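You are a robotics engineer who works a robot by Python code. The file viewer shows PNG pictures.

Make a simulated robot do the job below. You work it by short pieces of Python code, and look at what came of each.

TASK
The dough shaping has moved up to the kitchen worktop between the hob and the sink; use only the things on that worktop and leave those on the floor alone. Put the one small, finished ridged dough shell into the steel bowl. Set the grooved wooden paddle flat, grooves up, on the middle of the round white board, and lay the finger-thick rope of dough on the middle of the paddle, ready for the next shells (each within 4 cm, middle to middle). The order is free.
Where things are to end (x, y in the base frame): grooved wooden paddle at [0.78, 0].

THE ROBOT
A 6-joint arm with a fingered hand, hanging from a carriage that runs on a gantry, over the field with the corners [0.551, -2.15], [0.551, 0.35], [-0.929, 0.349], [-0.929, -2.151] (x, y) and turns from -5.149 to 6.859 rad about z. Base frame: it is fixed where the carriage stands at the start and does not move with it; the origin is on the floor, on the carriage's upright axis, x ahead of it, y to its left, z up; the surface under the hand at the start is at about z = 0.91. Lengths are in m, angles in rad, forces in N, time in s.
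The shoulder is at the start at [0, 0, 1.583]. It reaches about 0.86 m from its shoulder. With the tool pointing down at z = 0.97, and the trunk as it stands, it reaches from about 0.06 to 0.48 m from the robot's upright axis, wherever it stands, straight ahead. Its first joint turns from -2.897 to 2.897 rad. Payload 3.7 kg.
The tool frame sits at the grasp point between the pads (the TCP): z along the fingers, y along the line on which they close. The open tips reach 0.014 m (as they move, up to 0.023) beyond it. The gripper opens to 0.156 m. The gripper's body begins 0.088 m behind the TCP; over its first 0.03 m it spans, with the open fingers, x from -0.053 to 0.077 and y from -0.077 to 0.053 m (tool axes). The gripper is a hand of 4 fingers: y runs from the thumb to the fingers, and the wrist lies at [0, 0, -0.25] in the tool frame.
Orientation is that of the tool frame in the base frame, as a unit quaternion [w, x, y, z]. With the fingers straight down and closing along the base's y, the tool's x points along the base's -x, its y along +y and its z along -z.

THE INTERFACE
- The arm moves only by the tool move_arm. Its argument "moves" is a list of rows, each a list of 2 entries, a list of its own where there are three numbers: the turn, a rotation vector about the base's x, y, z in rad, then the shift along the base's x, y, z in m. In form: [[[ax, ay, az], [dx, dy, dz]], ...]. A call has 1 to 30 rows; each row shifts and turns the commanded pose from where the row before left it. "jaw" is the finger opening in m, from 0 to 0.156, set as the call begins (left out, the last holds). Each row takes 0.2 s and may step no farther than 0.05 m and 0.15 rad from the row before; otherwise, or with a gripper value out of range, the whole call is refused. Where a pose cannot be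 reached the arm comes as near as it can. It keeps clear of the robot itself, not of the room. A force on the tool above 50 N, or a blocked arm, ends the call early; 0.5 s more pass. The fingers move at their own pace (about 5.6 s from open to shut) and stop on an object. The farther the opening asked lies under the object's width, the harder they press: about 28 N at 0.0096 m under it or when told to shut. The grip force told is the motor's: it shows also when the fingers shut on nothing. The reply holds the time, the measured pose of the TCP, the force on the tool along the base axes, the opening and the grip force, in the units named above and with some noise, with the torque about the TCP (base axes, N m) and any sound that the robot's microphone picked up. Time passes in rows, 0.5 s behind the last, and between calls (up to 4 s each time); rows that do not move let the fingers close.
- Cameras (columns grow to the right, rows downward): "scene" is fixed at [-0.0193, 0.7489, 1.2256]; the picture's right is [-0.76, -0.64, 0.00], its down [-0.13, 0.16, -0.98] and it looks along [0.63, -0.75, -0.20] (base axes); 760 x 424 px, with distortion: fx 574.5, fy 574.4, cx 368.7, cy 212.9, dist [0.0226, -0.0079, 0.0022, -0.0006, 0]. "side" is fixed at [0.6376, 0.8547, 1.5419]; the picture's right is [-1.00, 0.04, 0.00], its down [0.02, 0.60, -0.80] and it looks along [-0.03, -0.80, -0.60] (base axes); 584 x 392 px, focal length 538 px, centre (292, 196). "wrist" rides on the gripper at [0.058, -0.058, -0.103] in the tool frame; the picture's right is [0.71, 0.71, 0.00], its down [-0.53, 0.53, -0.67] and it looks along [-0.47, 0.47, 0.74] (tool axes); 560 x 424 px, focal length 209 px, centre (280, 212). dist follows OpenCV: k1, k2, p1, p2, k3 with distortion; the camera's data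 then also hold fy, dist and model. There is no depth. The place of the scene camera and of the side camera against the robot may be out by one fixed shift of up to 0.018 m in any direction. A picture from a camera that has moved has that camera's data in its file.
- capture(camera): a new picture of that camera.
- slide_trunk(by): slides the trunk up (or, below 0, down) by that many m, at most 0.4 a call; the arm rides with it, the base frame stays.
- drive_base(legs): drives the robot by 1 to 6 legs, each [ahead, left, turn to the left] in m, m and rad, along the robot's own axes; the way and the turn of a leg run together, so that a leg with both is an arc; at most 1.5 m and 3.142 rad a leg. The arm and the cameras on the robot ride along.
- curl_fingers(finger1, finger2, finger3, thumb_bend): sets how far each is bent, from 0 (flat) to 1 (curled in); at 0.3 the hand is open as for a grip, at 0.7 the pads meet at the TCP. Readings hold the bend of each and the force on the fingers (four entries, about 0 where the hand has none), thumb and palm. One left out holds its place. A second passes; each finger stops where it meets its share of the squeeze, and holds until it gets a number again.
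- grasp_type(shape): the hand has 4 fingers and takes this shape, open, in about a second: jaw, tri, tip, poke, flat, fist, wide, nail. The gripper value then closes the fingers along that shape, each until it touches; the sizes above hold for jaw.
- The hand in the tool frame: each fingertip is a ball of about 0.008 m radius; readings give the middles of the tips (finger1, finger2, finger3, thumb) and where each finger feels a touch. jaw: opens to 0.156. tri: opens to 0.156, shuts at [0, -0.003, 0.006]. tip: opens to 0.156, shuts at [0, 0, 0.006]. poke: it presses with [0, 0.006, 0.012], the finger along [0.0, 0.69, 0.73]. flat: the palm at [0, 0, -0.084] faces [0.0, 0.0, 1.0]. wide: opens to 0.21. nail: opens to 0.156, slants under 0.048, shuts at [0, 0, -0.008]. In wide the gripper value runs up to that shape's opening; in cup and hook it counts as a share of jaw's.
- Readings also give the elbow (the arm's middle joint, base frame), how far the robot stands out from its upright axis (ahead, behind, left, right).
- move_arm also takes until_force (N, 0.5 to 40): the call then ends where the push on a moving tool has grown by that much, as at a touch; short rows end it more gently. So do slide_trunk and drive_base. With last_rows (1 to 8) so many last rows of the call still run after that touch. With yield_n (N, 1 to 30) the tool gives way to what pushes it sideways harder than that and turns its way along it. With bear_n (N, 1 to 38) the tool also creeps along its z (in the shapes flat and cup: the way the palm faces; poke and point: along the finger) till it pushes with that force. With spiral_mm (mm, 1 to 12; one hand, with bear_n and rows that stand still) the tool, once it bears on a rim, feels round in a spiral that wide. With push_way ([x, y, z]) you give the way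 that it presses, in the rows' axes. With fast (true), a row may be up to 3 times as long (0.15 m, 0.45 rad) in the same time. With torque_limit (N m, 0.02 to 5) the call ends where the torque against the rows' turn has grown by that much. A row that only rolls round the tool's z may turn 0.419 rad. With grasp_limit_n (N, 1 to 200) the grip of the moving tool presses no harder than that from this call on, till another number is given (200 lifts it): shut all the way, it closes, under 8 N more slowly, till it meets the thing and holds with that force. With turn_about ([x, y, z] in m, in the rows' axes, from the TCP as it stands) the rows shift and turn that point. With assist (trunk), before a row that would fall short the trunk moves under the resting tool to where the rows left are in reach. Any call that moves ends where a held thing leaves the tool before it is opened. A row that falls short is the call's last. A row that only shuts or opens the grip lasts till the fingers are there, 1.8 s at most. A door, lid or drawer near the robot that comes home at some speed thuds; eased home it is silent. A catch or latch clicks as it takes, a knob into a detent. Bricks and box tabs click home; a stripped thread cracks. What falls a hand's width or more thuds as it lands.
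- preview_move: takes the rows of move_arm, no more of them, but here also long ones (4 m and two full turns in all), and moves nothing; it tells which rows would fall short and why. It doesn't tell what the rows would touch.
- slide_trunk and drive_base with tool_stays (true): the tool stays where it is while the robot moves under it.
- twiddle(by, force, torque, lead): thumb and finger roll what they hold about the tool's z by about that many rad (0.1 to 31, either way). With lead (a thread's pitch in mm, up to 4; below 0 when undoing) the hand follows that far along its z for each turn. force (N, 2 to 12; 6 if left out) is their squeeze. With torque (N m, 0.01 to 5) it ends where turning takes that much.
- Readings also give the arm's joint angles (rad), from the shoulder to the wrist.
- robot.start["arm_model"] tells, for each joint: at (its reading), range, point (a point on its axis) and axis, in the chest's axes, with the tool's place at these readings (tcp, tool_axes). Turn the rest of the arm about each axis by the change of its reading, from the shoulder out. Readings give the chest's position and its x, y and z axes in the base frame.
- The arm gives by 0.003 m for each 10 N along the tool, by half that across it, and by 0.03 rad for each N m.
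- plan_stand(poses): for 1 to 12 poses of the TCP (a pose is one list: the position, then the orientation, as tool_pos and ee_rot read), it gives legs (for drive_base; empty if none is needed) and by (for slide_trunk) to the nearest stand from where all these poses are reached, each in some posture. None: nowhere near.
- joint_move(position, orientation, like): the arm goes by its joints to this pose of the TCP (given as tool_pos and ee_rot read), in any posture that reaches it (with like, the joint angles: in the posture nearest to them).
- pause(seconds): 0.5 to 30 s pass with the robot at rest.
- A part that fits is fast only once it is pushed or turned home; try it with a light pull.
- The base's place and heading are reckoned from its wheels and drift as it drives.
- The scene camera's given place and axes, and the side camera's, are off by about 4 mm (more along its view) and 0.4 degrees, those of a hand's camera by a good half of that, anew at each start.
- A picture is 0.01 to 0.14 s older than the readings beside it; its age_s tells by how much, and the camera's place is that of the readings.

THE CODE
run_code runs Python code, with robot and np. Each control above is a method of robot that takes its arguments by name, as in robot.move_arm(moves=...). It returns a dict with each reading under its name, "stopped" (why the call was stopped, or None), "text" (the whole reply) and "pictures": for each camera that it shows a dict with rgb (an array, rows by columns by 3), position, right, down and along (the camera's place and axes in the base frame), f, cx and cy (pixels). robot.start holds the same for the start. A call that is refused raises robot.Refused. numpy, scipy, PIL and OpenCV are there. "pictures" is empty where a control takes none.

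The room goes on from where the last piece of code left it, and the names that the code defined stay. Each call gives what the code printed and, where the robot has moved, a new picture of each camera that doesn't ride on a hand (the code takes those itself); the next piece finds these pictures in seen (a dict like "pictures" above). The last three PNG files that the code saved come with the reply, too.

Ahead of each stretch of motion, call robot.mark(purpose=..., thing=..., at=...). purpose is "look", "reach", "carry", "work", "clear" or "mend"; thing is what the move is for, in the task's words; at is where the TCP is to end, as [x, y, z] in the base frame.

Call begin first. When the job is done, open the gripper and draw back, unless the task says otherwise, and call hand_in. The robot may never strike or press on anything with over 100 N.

Request:
begin()

```text
The code runs in /workdir/runs/start0.
clock: 0.0
tool_pos: [0.502, 0.0732, 1.1809]
ee_rot: [0.0, 0.001, 1.0, 0.0]
ft_force: [-0.6, -0.9, 0.1]
moment: [0.02, 0.04, -0.06]
opening: 0.1559
grasp_force: 0.0
shape: jaw
bend: [0.3, 0.3, 0.3, 0.3]
finger forces: [0.0, 0.0, 0.0, 0.0, 0.1, 0.0]
fingertips: [[0.0862, -0.0003, 0.006], [0.0005, 0.0857, 0.0065], [-0.0863, 0.0005, 0.0065], [0.0001, -0.0854, 0.0062]]
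joint angles: [-0.143, 0.724, 0.0, 1.279, 0.0, -2.004, -1.428]
elbow: [0.251, 0.0357, 1.352]
trunk travel left (down, up): [-0.649, 0.03]
robot x, y, heading: [0.002, -0.0005, 0.003]
stands out: [0.597, 0.094, 0.167, 0.094]
chest position: [-0.0003, 0.0005, 1.582]
chest axes: [[1.0, 0.0, 0.0], [0.0, 1.0, 0.0], [0.0, 0.0, 1.0]]
at 0 s; pictures: scene, side
```

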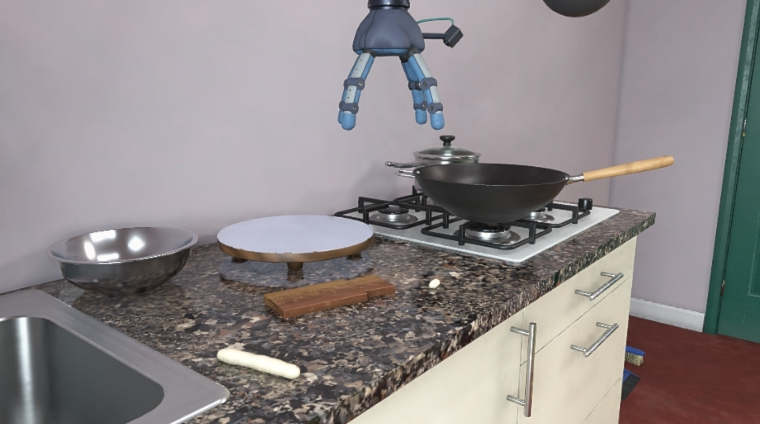

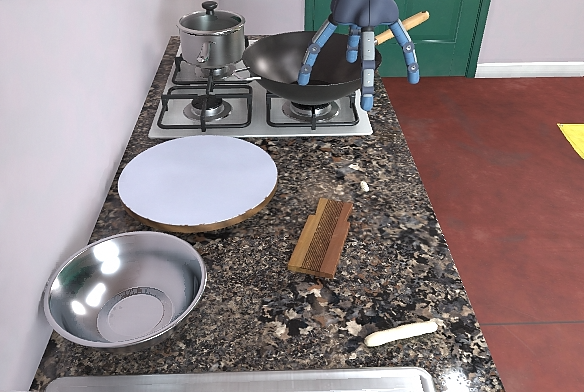

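```python
from PIL import Image
import cv2, json
print(robot.start.keys())
for k,v in robot.start.items():
    if k not in('pictures','text'): print(k,v)
P={}
for c in ['scene','side','wrist']:
    r=robot.capture(camera=c)
    p=r['pictures'][c]; P[c]=p
    print(c,{k:v for k,v in p.items() if k!='rgb'})
    im=Image.fromarray(p['rgb']); im.resize((im.width*2,im.height*2),Image.LANCZOS).save(c+'0.png')
```

```text
dict_keys(['stopped', 'text', 'clock', 'tool_pos', 'ee_rot', 'ft_force', 'moment', 'opening', 'grasp_force', 'shape', 'bend', 'finger forces', 'fingertips', 'joint angles', 'elbow', 'trunk travel left (down, up)', 'robot x, y, heading', 'stands out', 'chest position', 'chest axes', 'pictures', 'arm_model'])
stopped None
clock 0.0
tool_pos [0.502, 0.0732, 1.1809]
ee_rot [0.0, 0.001, 1.0, 0.0]
ft_force [-0.6, -0.9, 0.1]
moment [0.02, 0.04, -0.06]
opening 0.1559
grasp_force 0.0
shape jaw
bend [0.3, 0.3, 0.3, 0.3]
finger forces [0.0, 0.0, 0.0, 0.0, 0.1, 0.0]
fingertips [[0.0862, -0.0003, 0.006], [0.0005, 0.0857, 0.0065], [-0.0863, 0.0005, 0.0065], [0.0001, -0.0854, 0.0062]]
joint angles [-0.143, 0.724, 0.0, 1.279, 0.0, -2.004, -1.428]
elbow [0.251, 0.0357, 1.352]
trunk travel left (down, up) [-0.649, 0.03]
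robot x, y, heading [0.002, -0.0005, 0.003]
stands out [0.597, 0.094, 0.167, 0.094]
chest position [-0.0003, 0.0005, 1.582]
chest axes [[1.0, 0.0, 0.0], [0.0, 1.0, 0.0], [0.0, 0.0, 1.0]]
arm_model {'at': [-0.14294, 0.72431, 0.0, 1.27933, -0.00017, -2.00329, -1.42785], 'range': [[-2.86234, 2.86234], [-1.15192, 2.16421], [0.0, 0.0], [0.03491, 2.56563], [-1.46608, 1.46608], [-2.00713, 2.00713], [-3.00197, 3.00197]], 'point': [[0.0, 0.0, 0.0984], [0.0, 0.0, 0.0], [0.0668, 0.0096, -0.0762], [0.2486, 0.0358, -0.2309], [0.4361, 0.0628, -0.1821], [0.5018, 0.0723, -0.1514], [0.5018, 0.0723, -0.2214]], 'axis': [[0.0, 0.0, -1.0], [0.1425, -0.9898, 0.0], [0.0, 0.0, 0.0], [0.1425, -0.9898, 0.0], [0.4151, 0.0598, -0.9078], [0.1426, -0.9898, 0.0001], [0.0002, 0.0, -1.0]], 'slides': [False, False, False, False, False, False, False], 'tcp': [0.5019, 0.0722, -0.4018], 'tool_axes': [[-1.0, -0.0001, -0.0002], [-0.0001, 1.0, 0.0], [0.0002, 0.0, -1.0]]}
scene {'position': array([-0.0193,  0.7489,  1.2256]), 'right': array([-0.7644, -0.6448,  0.    ]), 'down': array([-0.1318,  0.1562, -0.9789]), 'along': array([ 0.6312, -0.7482, -0.2044]), 'f': 574.5, 'cx': 368.7, 'cy': 212.9, 'fy': 574.4, 'dist': array([ 0.0226, -0.0079,  0.0022, -0.0006,  0.    ]), 'model': 'radial', 'age_s': 0.029}
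side {'position': array([0.6376, 0.8547, 1.5419]), 'right': array([-0.9993,  0.0374,  0.    ]), 'down': array([ 0.0224,  0.5978, -0.8013]), 'along': array([-0.03  , -0.8007, -0.5983]), 'f': 538.5, 'cx': 292.0, 'cy': 196.0, 'age_s': 0.053}
wrist {'position': array([0.4442, 0.0135, 1.2832]), 'right': array([-0.7066,  0.7076, -0.001 ]), 'down': array([0.5254, 0.5256, 0.6691]), 'along': array([ 0.474 ,  0.4722, -0.7432]), 'f': 209.2, 'cx': 280.0, 'cy': 212.0, 'age_s': 0.037}
at 0 s; pictures: scene0.png, side0.png, wrist0.png
```

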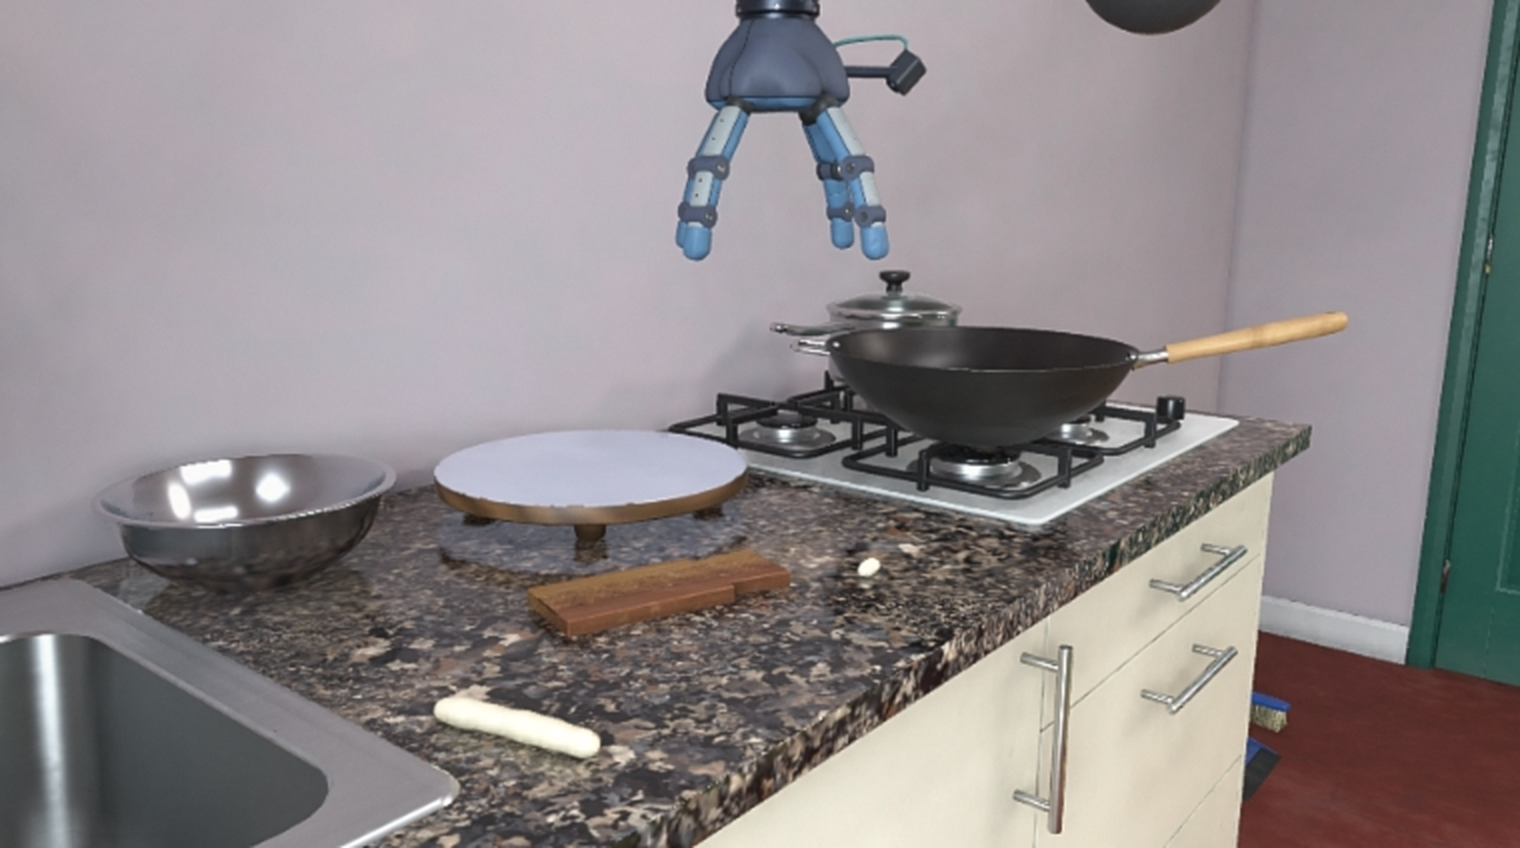

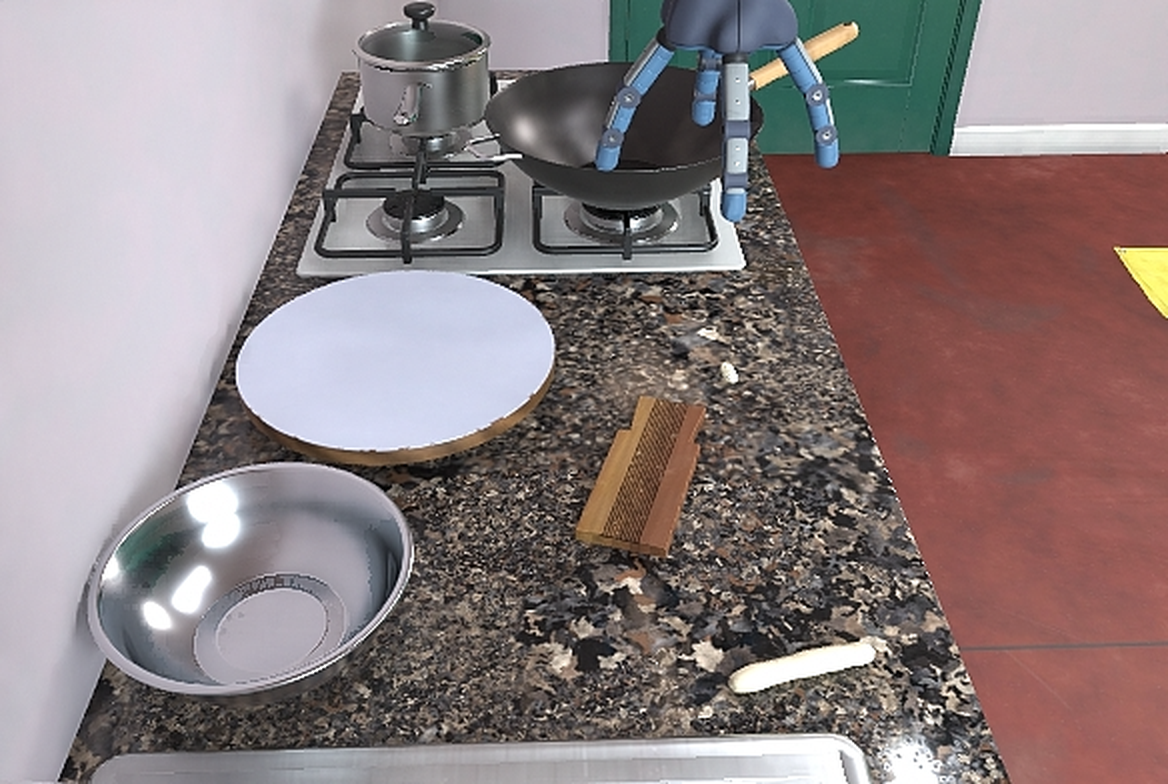

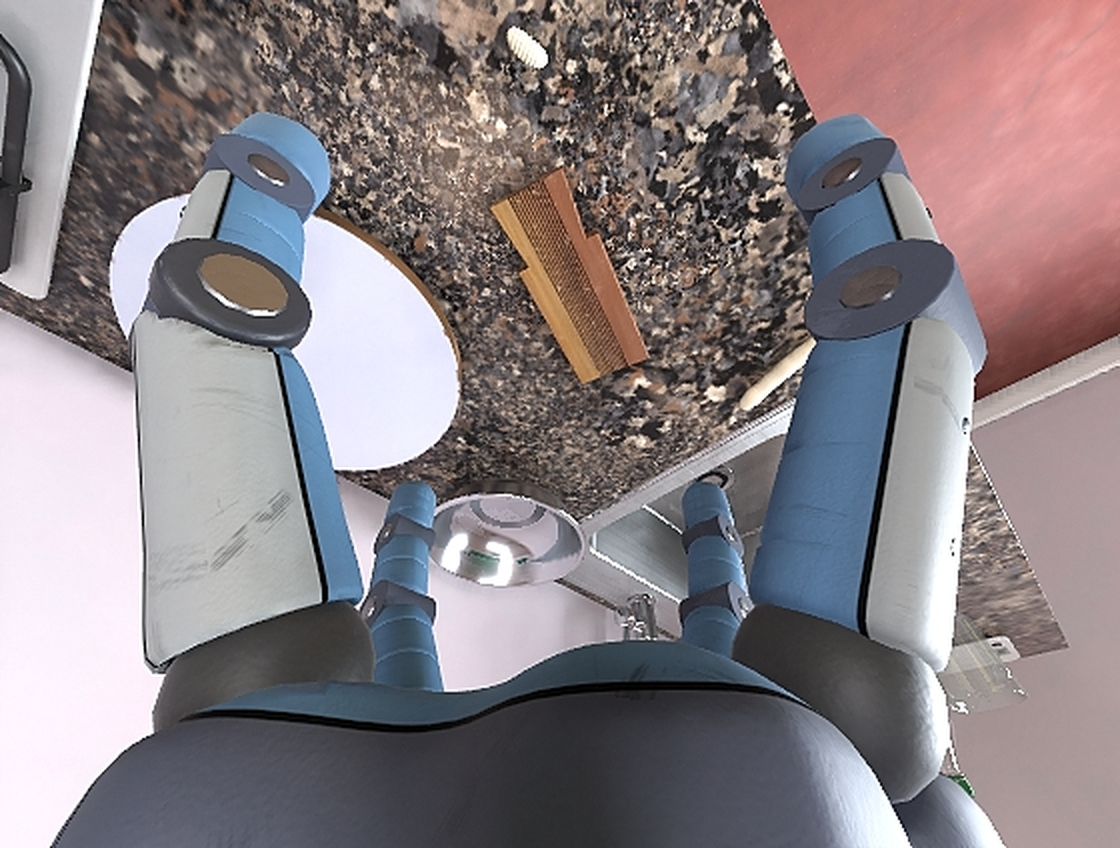

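```python
from PIL import ImageDraw
from scipy.spatial.transform import Rotation as Rot
from scipy.optimize import least_squares
def ray(p,u,v):
    fy=p.get('fy',p['f'])
    if 'dist' in p and p['dist'] is not None:
        K=np.array([[p['f'],0,p['cx']],[0,fy,p['cy']],[0,0,1.]])
        x,y=cv2.undistortPoints(np.array([[[u,v]]],float),K,np.array(p['dist'],float))[0,0]
    else: x,y=(u-p['cx'])/p['f'],(v-p['cy'])/fy
    d=x*np.array(p['right'])+y*np.array(p['down'])+np.array(p['along'])
    return np.array(p['position'],float),d/np.linalg.norm(d)
def onz(p,u,v,z):
    o,d=ray(p,u,v); return o+d*(z-o[2])/d[2]
def proj(p,X):
    d=np.array(X,float)-p['position']; z=d@p['along']; x=d@p['right']/z; y=d@p['down']/z
    if 'dist' in p and p['dist'] is not None:
        k1,k2,p1,p2,k3=p['dist']; r2=x*x+y*y; s=1+k1*r2+k2*r2**2+k3*r2**3
        x,y=x*s+2*p1*x*y+p2*(r2+2*x*x),y*s+p1*(r2+2*y*y)+2*p2*x*y
    return np.array([p['cx']+p['f']*x,p['cy']+p.get('fy',p['f'])*y])
def tri(obs):
    A=np.zeros((3,3));b=np.zeros(3);R=[]
    for p,u,v in obs:
        o,d=ray(p,u,v);M=np.eye(3)-np.outer(d,d);A+=M;b+=M@o;R.append((o,M))
    X=np.linalg.solve(A,b);return X,[round(float(np.linalg.norm(M@(X-o))),4) for o,M in R]
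def crop(p,box,s,name,step=10,pts=None):
    rgb=p['rgb'] if isinstance(p,dict) else p
    im=Image.fromarray(rgb).crop(box); im=im.resize((im.width*s,im.height*s),Image.BICUBIC); d=ImageDraw.Draw(im)
    for u in range((box[0]//step+1)*step,box[2],step):
        x=(u-box[0]+.5)*s; d.line([x,0,x,8],fill='red'); d.text((x-8,9),str(u),fill='cyan')
    for v in range((box[1]//step+1)*step,box[3],step):
        y=(v-box[1]+.5)*s; d.line([0,y,8,y],fill='red'); d.text((10,y-5),str(v),fill='cyan')
    if pts is not None:
        for u,v in pts:
            x=(u-box[0]+.5)*s;y=(v-box[1]+.5)*s; d.ellipse([x-2,y-2,x+2,y+2],fill='lime')
    im.save(name)
def avg(c,n=6):
    L=[robot.capture(camera=c)['pictures'][c] for i in range(n)]
    p=dict(L[0]); p['rgb']=np.mean([l['rgb'] for l in L],0).round().astype(np.uint8)
    for k in ['position','right','down','along']: p[k]=np.mean([l[k] for l in L],0)
    return p
P={c:avg(c) for c in ['scene','side','wrist']}
crop(P['scene'],(200,255,460,395),6,'a.png')
crop(P['side'],(270,170,460,360),6,'b.png')
crop(P['wrist'],(220,0,420,220),5,'c.png')
print(robot.capture(camera='wrist').get('clock'))
```

```text
None
at 0 s; pictures: a.png, b.png, c.png
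```

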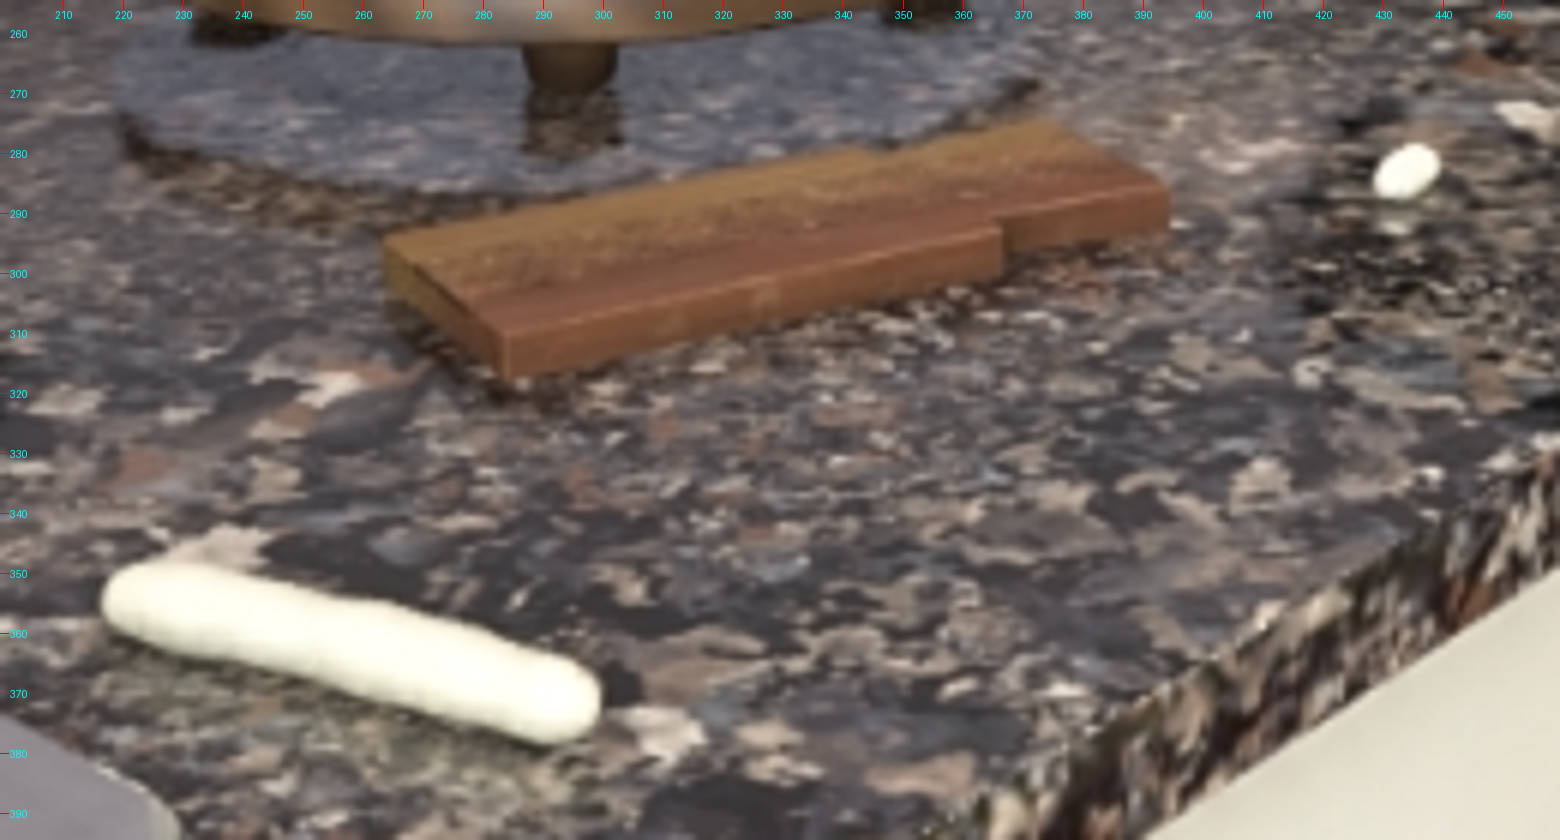

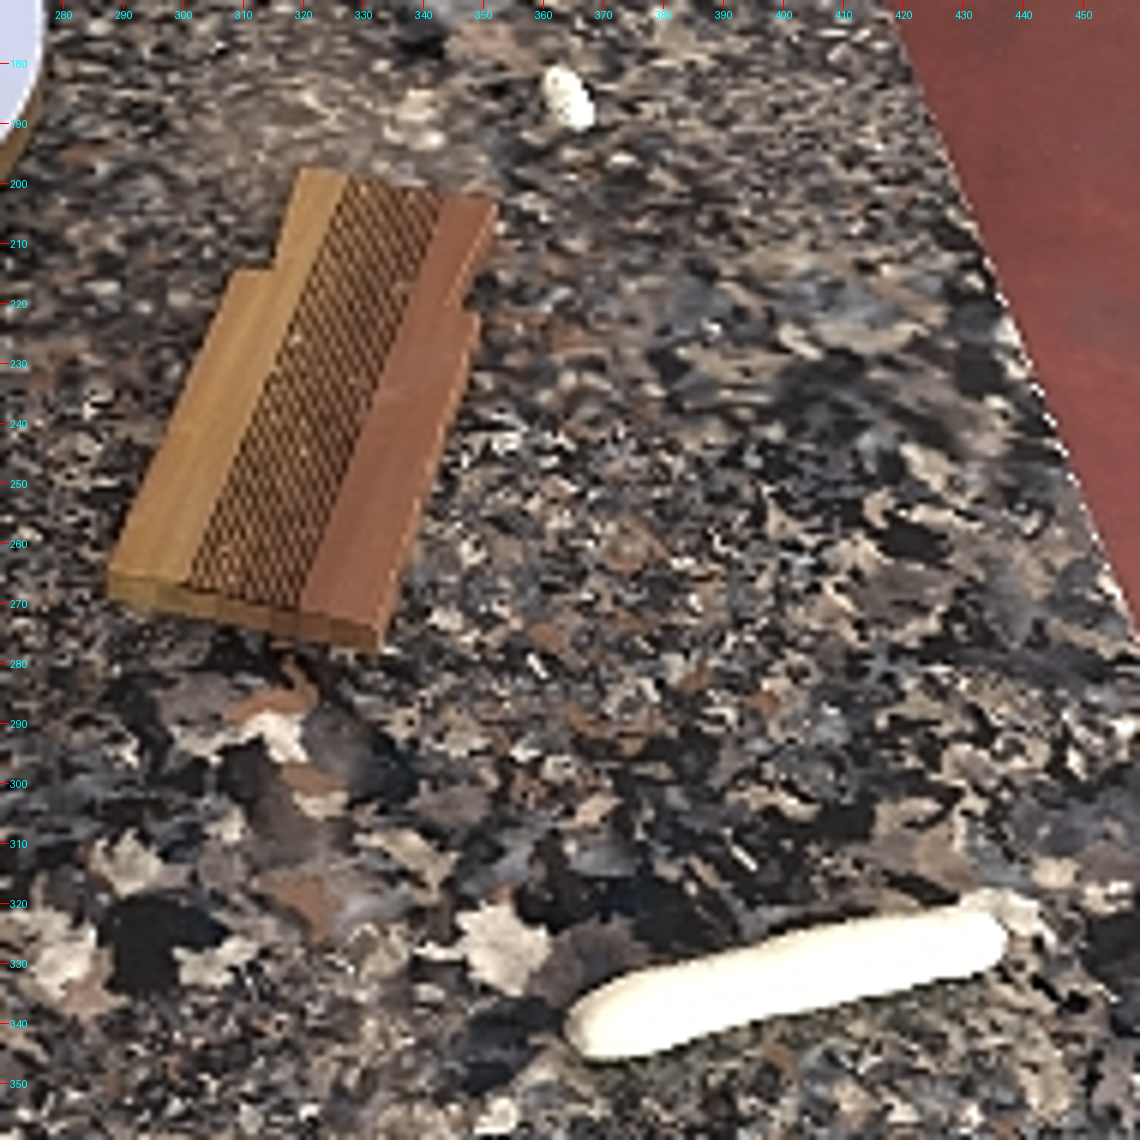

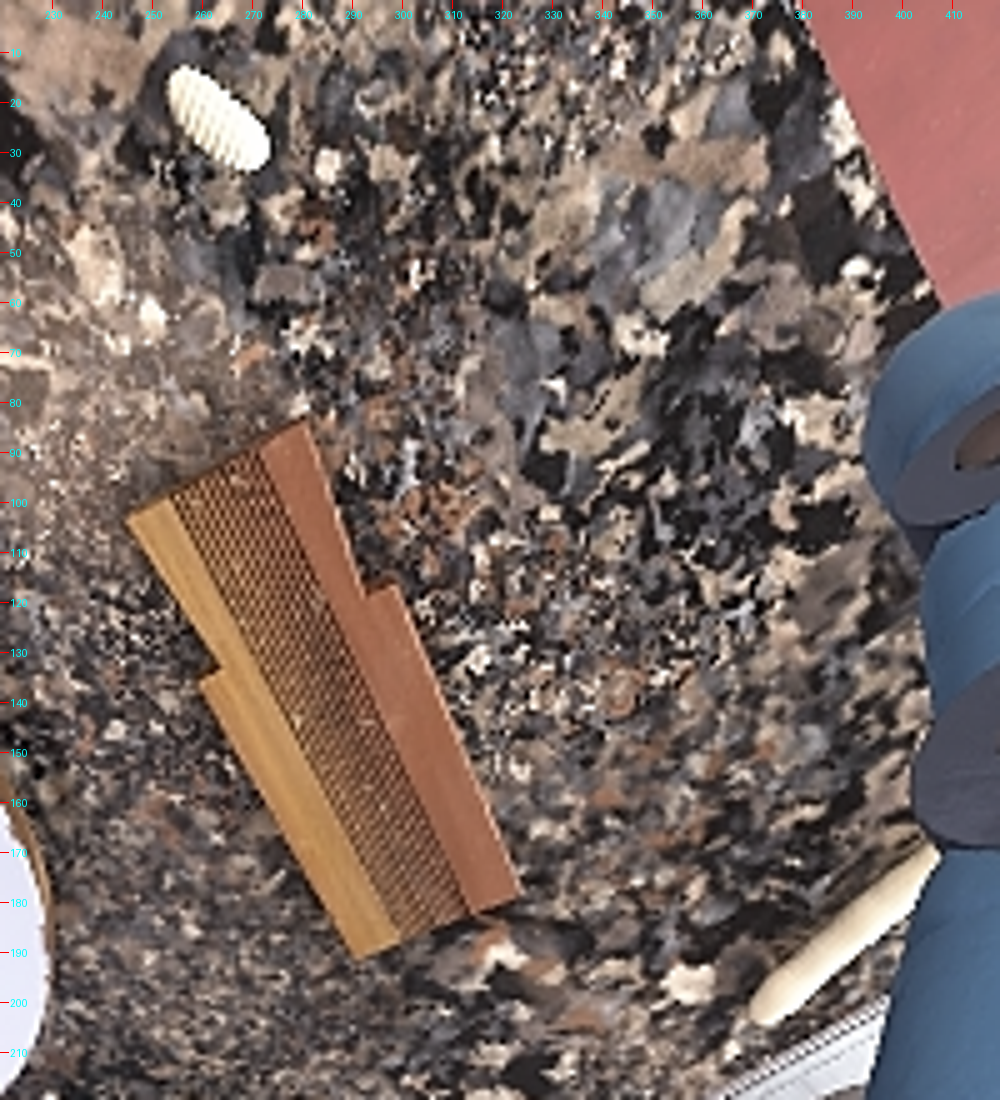

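```python
crop(P['scene'],(320,70,480,150),8,'a.png')
crop(P['side'],(285,30,435,125),8,'b.png')
crop(P['scene'],(30,200,400,310),4,'c.png')
C={'A':[(263.5,294),(287.5,264.5),(291,191.3)],'B':[(284,310),(333,272.5),(324,178.5)],'C':[(366,292),(349.3,221.5),(298.3,116.7)],'D':[(394,285),(352.5,202.3),(280.7,83.7)],'E':[(373.5,274),(319.7,197.3),(244.7,103)],'F':[(342,279),(308.5,214.5),(259.5,136)],'shell':[(433.8,282.8),(364.2,185.7),(263.2,23)],'r1':[(222.5,354.3),(369.5,340),(373,200.7)]}
cs=['scene','side','wrist']
for k,o in C.items():
    print(k,tri([(P[c],*x) for c,x in zip(cs,o)]),tri([(P[c],*x) for c,x in zip(cs[:2],o)]), onz(P['wrist'],*o[2],0.92))
tp=np.array(robot.start['tool_pos'])
for t in [[-.086,0,-.006],[0,.086,-.006],[.086,0,-.006],[0,-.086,-.006]]:
    print(t,proj(P['scene'],tp+t),proj(P['side'],tp+t))
```

```text
A (array([0.62126012, 0.22111491, 0.92774806]), [0.0086, 0.0016, 0.0085]) (array([0.62174521, 0.22895122, 0.93507422]), [0.0018, 0.0018]) [0.61688405 0.21873265 0.92      ]
B (array([0.55037394, 0.24357622, 0.9286644 ]), [0.0081, 0.0023, 0.0071]) (array([0.55081268, 0.25106842, 0.93523904]), [0.0027, 0.0027]) [0.54721734 0.24274705 0.92      ]
C (array([0.50839042, 0.11751534, 0.93052288]), [0.008, 0.001, 0.0074]) (array([0.50969699, 0.12618536, 0.93606602]), [0.0021, 0.0021]) [0.50409709 0.11561106 0.92      ]
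D (array([0.49586323, 0.06422832, 0.93171073]), [0.0082, 0.0015, 0.0074]) (array([0.49750507, 0.07285007, 0.9365065 ]), [0.003, 0.003]) [0.49124335 0.06142788 0.92      ]
E (array([0.55474782, 0.04354927, 0.93056158]), [0.0083, 0.0006, 0.0083]) (array([0.55619661, 0.05290423, 0.93614851]), [0.0018, 0.0018]) [0.55049289 0.03976591 0.92      ]
F (array([0.57868061, 0.0943265 , 0.9293253 ]), [0.0084, 0.0014, 0.0086]) (array([0.58026909, 0.10267032, 0.93524614]), [0.002, 0.002]) [0.57397428 0.09154664 0.92      ]
shell (array([0.46446836, 0.00178244, 0.92597199]), [0.0071, 0.0006, 0.0068]) (array([0.46601596, 0.0105703 , 0.92994327]), [0.0019, 0.0019]) [ 0.45931322 -0.0025289   0.92      ]
r1 (array([0.51084515, 0.37330635, 0.922174  ]), [0.0089, 0.0027, 0.008]) (array([0.51206513, 0.37972635, 0.92952345]), [0.0031, 0.0031]) [0.50544899 0.36672669 0.92      ]
[-0.086, 0, -0.006] [443.49146043 130.64504352] [413.49324074  83.45004283]
[0, 0.086, -0.006] [355.26848404 131.12205448] [367.54112381 109.94673813]
[0.086, 0, -0.006] [350.46740123 126.09546508] [304.93271992  85.21427919]
[0, -0.086, -0.006] [427.22974574 125.73876396] [352.43892267  62.55433086]
at 0 s; pictures: a.png, b.png, c.png
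```

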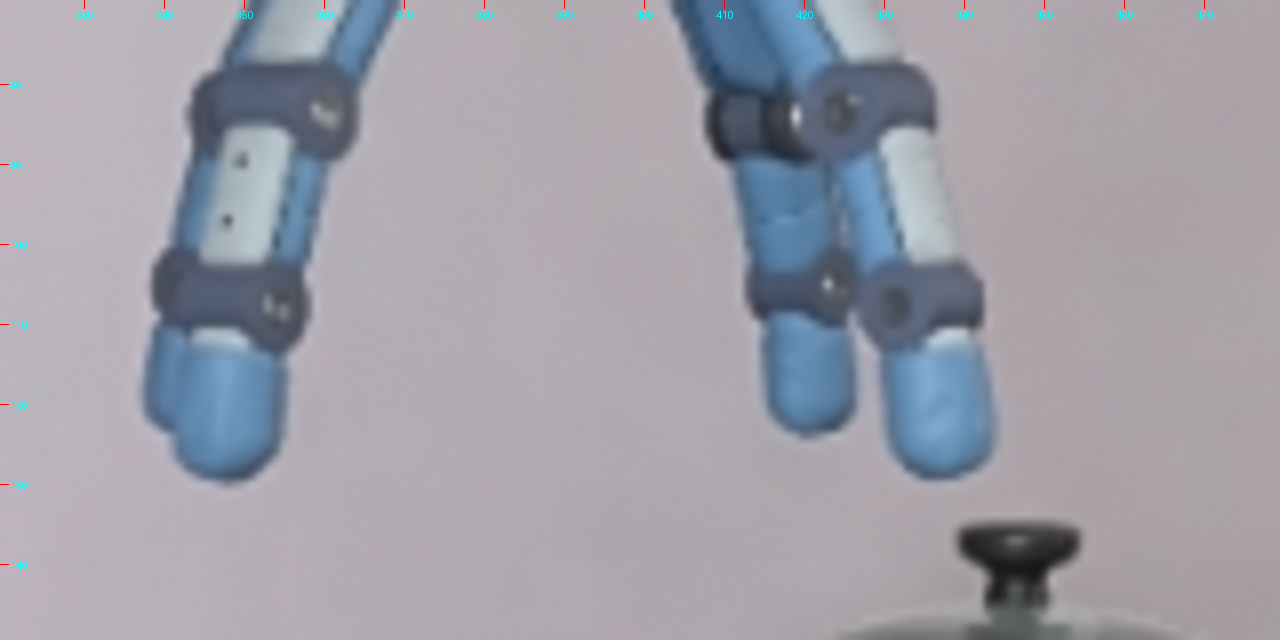

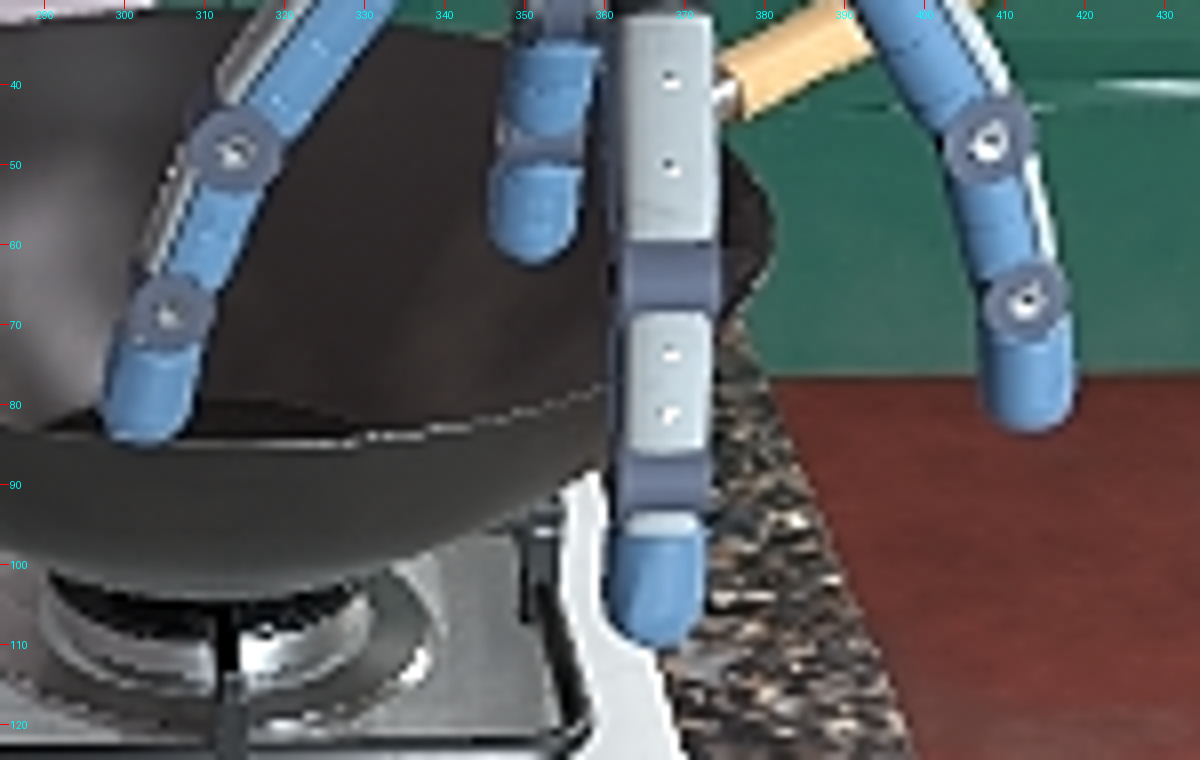

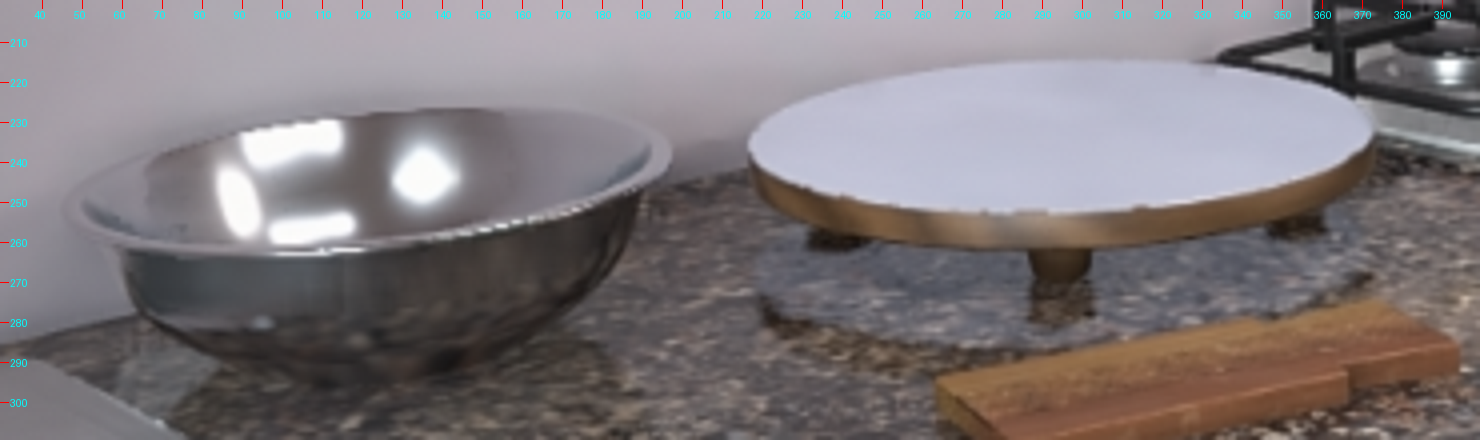

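```python
tips=[([-.086,0,-.0055],(437.2,122.7),(413,77.8)),([0,.086,-.0055],(348,122.8),(366.4,104.5)),([.086,0,-.0055],(343.3,118),(302.7,79.5)),([0,-.086,-.0055],(420.7,118.3),(351,57.3))]
tp=np.array([0.5019,0.0725,1.1809])
def adj(p,t,r):
    q=dict(p);R=Rot.from_rotvec(r);q['position']=p['position']+t
    for k in['right','down','along']:q[k]=R.apply(p[k])
    return q
C['g1']=[(236,347.0),(353.5,327.3),(357,196.2)]
names=[k for k in C if k!='g1']
def cams(x):
    return {'scene':adj(P['scene'],x[0:3]+x[3:6],x[6:9]),'side':adj(P['side'],x[0:3]+x[9:12],x[12:15]),'wrist':adj(P['wrist'],x[15:18],x[18:21])}
def res(x):
    Q=cams(x);r=list(x[0:3]/.01)+list(x[3:6]/.004)+list(x[6:9]/.006)+list(x[9:12]/.004)+list(x[12:15]/.006)+list(x[15:18]/.002)+list(x[18:21]/.0035)
    X=x[21:].reshape(-1,3)
    for i,k in enumerate(names):
        for c,o in zip(cs,C[k]): r+=list((proj(Q[c],X[i])-o)/(0.6 if k!='r1' else 2))
    for t,a,b in tips:
        r+=list((proj(Q['scene'],tp+t)-a)/.8)+list((proj(Q['side'],tp+t)-b)/.8)
    r+=list((X[:6,2]-X[:6,2].mean())/.0005)
    return np.array(r)
x0=np.concatenate([np.zeros(21)]+[tri([(P[c],*o) for c,o in zip(cs,C[k])])[0] for k in names])
s=least_squares(res,x0,x_scale=.01);np.set_printoptions(precision=4,suppress=True)
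print(s.cost,s.x[:21].reshape(-1,3));Q=cams(s.x);X=dict(zip(names,s.x[21:].reshape(-1,3)));print(X)
sd=np.sqrt(np.diag(np.linalg.inv(s.jac.T@s.jac)));print(sd[21:].reshape(-1,3))
camx=s.x[:21].copy()
# paddle thickness
for h in [.011,.012,.013,.014]: print(h,proj(Q['scene'],X['B']-[0,0,h]),proj(Q['side'],X['B']-[0,0,h]),proj(Q['scene'],X['C']-[0,0,h]))
# board
def circ(obs,x0):
    def rr(x):
        return [np.linalg.norm(onz(Q[c],u,v,x[2])[:2]-x[:2])-x[3] for c,u,v in obs]
    s=least_squares(rr,x0);return s.x,np.abs(s.fun).max()
print('board',circ([('scene',216.5,236),('scene',373,232),('scene',295,252.3),('scene',305,214.3),('side',118,184),('side',277.5,175),('side',205,135),('side',190,225),('wrist',229.5,190),('wrist',177,235),('wrist',55,130)],[.78,0,.95,.14]))
print('bowl',circ([('scene',45.5,252),('scene',197,238),('scene',105,263),('scene',145,226.3),('side',43.5,298),('side',207,275),('side',144,231),('side',110,348)],[.83,.3,.98,.11]))
for c,a,b in [('side',(363.7,341),(437.3,325.5)),('scene',(216.3,354),(299.5,372))]:
    print(onz(Q[c],*a,.918),onz(Q[c],*b,.918))
print(onz(Q['wrist'],254.5,13,.916),onz(Q['wrist'],272,33,.916),onz(Q['wrist'],259,27,.916),onz(Q['wrist'],267.5,19,.916))
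```

```text
6.318219978350287 [[-0.0022 -0.005  -0.0073]
 [ 0.0003 -0.0015 -0.0002]
 [ 0.0018  0.0043 -0.006 ]
 [-0.0007  0.0007 -0.001 ]
 [ 0.0022 -0.0018 -0.0014]
 [ 0.0013  0.0007 -0.0003]
 [ 0.0003 -0.0016  0.0008]]
{'A': array([0.6181, 0.2189, 0.9218]), 'B': array([0.5473, 0.2417, 0.922 ]), 'C': array([0.5055, 0.1157, 0.9221]), 'D': array([0.493 , 0.0619, 0.9221]), 'E': array([0.552 , 0.0408, 0.9219]), 'F': array([0.5758, 0.0922, 0.9218]), 'shell': array([ 0.4614, -0.0017,  0.9156]), 'r1': array([0.5083, 0.3715, 0.9166])}
[[0.0015 0.0016 0.0017]
 [0.0014 0.0016 0.0016]
 [0.0012 0.0016 0.0016]
 [0.0012 0.0016 0.0016]
 [0.0013 0.0017 0.0017]
 [0.0014 0.0016 0.0017]
 [0.0012 0.0018 0.0019]
 [0.0025 0.0029 0.0028]]
0.011 [284.1573 317.1744] [332.4705 277.7567] [365.9777 299.1697]
0.012 [284.1765 317.8561] [332.4434 278.1988] [365.9768 299.8008]
0.013 [284.1957 318.5375] [332.4164 278.6403] [365.9759 300.4316]
0.014 [284.2149 319.2186] [332.3895 279.0811] [365.975 301.062]
board (array([ 0.7798, -0.0005,  0.9513,  0.1494]), np.float64(0.00276960773676993))
bowl (array([0.8475, 0.3066, 0.9794, 0.1114]), np.float64(0.0016676954609812084))
[0.5167 0.3729 0.918 ] [0.4068 0.3499 0.918 ]
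[0.5118 0.3781 0.918 ] [0.4057 0.3467 0.918 ]
[ 0.4622 -0.016   0.916 ] [0.4605 0.0131 0.916 ] [ 0.4682 -0.0031  0.916 ] [ 0.4546 -0.0005  0.916 ]
at 0 s; pictures: none, as the robot has not moved
```

```python
from scipy import ndimage as ndi
def blob(p,seed,z,thr=175,rad=40):
    g=p['rgb'].astype(float); m=(g[...,:2].min(2)>thr)
    m=ndi.binary_opening(ndi.binary_fill_holes(ndi.binary_closing(m)),iterations=1)
    l,n=ndi.label(m); k=l[int(round(seed[1])),int(round(seed[0]))]; assert k>0
    m=l==k
    c0=onz(p,*seed,z); gs=np.arange(-rad,rad+.01,.5)/1000
    gx,gy=np.meshgrid(gs+c0[0],gs+c0[1]); W=np.stack([gx.ravel(),gy.ravel(),np.full(gx.size,z)],1)
    uv=proj(p,W); ins=ndi.map_coordinates(m.astype(float),[uv[1],uv[0]],order=1)>.5
    w=W[ins,:2]; c=w.mean(0); e,V=np.linalg.eigh(np.cov(w.T)); a=V[:,1]; t=(w-c)@V
    return c,np.degrees(np.arctan2(a[1],a[0]))%180,np.ptp(t,axis=0)
print(blob(Q['wrist'],(263,23),.916)); print(blob(Q['side'],(364,186),.916)); print(blob(Q['side'],(400,332),.918,thr=215,rad=80)); print(blob(Q['scene'],(260,363),.918,thr=200,rad=80))
R0=Rot.from_quat([0,1,0,0])
def quat(psi):
    q=(Rot.from_euler('z',psi,degrees=True)*R0).as_quat(); return [q[3],q[0],q[1],q[2]]
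def rotof(r):
    q=r['ee_rot']; return Rot.from_quat([q[1],q[2],q[3],q[0]])
def yaw(r): return np.degrees((rotof(r)*R0.inv()).as_rotvec())
def path(r,pts,psi,n,turn=(0,1)):
    """Bezier path from the present pose through control points pts, eased in and out"""
    cp=np.array([r['tool_pos']]+list(pts),float); from math import comb
    u=np.linspace(0,1,400); N=len(cp)-1
    B=sum(comb(N,i)*(u**i*(1-u)**(N-i))[:,None]*cp[i] for i in range(N+1))
    L=np.r_[0,np.cumsum(np.linalg.norm(np.diff(B,axis=0),axis=1))]+u*1e-9
    t=np.linspace(0,1,n+1); s=t*t*(3-2*t)
    W=np.stack([np.interp(s*L[-1],L,B[:,k]) for k in range(3)],1)
    rv=np.zeros(3) if psi is None else ((Rot.from_euler('z',psi,degrees=True)*R0)*rotof(r).inv()).as_rotvec()
    tt=np.clip((t-turn[0])/(turn[1]-turn[0]),0,1); ss=tt*tt*(3-2*tt)
    return [[(rv*a).tolist(),d.tolist()] for a,d in zip(np.diff(ss),np.diff(W,axis=0))]
def show(r):
    for k in ['stopped','clock','tool_pos','ft_force','opening','grasp_force','bend','finger forces','fingertips','joint angles','robot x, y, heading','chest position']:
        print(k,r.get(k))
    print('rot',yaw(r)); print({k:v for k,v in r.items() if k not in robot.start})
Z=[[0,0,0],[0,0,0]]
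r=robot.start
print(robot.plan_stand(poses=[[.4614,-.0017,.928]+quat(-38),[.4614,-.0017,1.04]+quat(-38)]))
print(robot.plan_stand(poses=[[.84,.305,.94]+quat(-21),[.556,.152,.932]+quat(26),[.556,.152,1.0]+quat(26),[.784,.011,.973]+quat(26),[.461,.362,.93]+quat(-32),[.461,.362,1.0]+quat(-32)]))
print(robot.preview_move(moves=path(r,[[.4614,-.0017,1.08],[.4614,-.0017,.928]],-38,14)))
```

```text
(array([ 0.4619, -0.0011]), np.float64(102.2086743133812), array([0.0133, 0.0293]))
(array([ 0.4608, -0.0002]), np.float64(93.98123364664492), array([0.0136, 0.0361]))
(array([0.4577, 0.3591]), np.float64(14.201877569319976), array([0.0241, 0.1201]))
(array([0.4607, 0.3598]), np.float64(10.937248109461507), array([0.0322, 0.1169]))
{'stopped': None, 'text': 'legs: [[0.225, 0.0, 0.0]]\nby: 0.0', 'legs': [[0.225, 0.0, 0.0]], 'by': 0.0, 'pictures': {}}
{'stopped': None, 'text': 'legs: [[0.5476, 0.225, 0.0]]\nby: 0.0', 'legs': [[0.5476, 0.225, 0.0]], 'by': 0.0, 'pictures': {}}
{'stopped': None, 'text': 'would fall short: row 14 (row 14: the arm is stretched; short by 0.005 m and 0.017 rad; the last pose is in reach with the trunk moved by -0.1 m; with assist the robot looks for a place from which the rows are in reach)\nfingertips at the last pose, as now bent (base frame): [[0.393, 0.05, 0.922], [0.514, 0.065, 0.922], [0.529, -0.056, 0.922], [0.408, -0.071, 0.922]]', 'would fall short': 'row 14 (row 14: the arm is stretched; short by 0.005 m and 0.017 rad; the last pose is in reach with the trunk moved by -0.1 m; with assist the robot looks for a place from which the rows are in reach)', 'fingertips at the last pose, as now bent (base frame)': [[0.393, 0.05, 0.922], [0.514, 0.065, 0.922], [0.529, -0.056, 0.922], [0.408, -0.071, 0.922]], 'pictures': {}}
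at 0 s; pictures: scene, side
```

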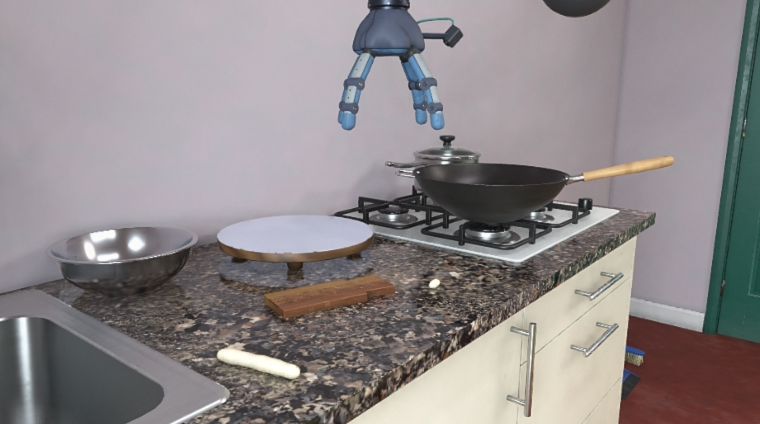

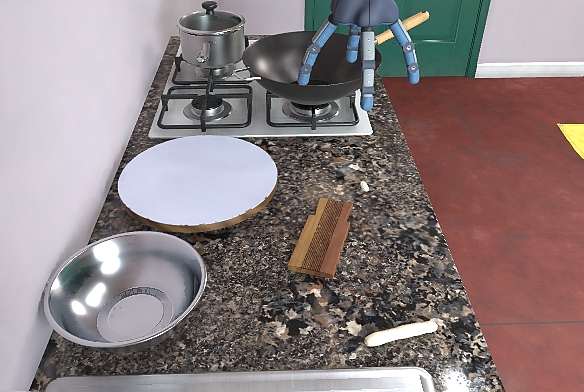

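```python
robot.mark(purpose='reach',thing='ridged dough shell',at=[0.4617,-0.0014,0.93])
r=robot.slide_trunk(by=-0.04); print(r['tool_pos'],r['stopped'])
r=robot.move_arm(moves=path(r,[[.4617,-.0014,1.05],[.4617,-.0014,.972]],-33,16),jaw=0.036); show(r)
W1=avg('wrist'); crop(W1,(160,60,400,280),5,'a.png',pts=[proj(W1,[.4617,-.0014,.916])])
```

```text
[0.5016, 0.0721, 1.1417] None
stopped None
clock 4.8
tool_pos [0.4616, -0.0003, 0.9703]
ft_force [0.2, -0.1, 0.1]
opening 0.0352
grasp_force 0.0
bend [0.61, 0.61, 0.61, 0.61]
finger forces [0.1, 0.0, 0.1, 0.1, 0.1, 0.0]
fingertips [[0.026, -0.0009, 0.0063], [0.0005, 0.0263, 0.006], [-0.025, 0.0, 0.0063], [-0.0001, -0.026, 0.0062]]
joint angles [-0.002, 0.517, 0.0, 1.021, 0.017, -1.541, -1.014]
robot x, y, heading [0.002, -0.0005, 0.003]
chest position [0.0001, 0.0003, 1.5426]
rot [ -0.2324   0.2324 -32.8825]
{"joints allow a turn about the tool's z of": [4.189, -2.269]}
at 5 s; pictures: scene, side, a.png
```

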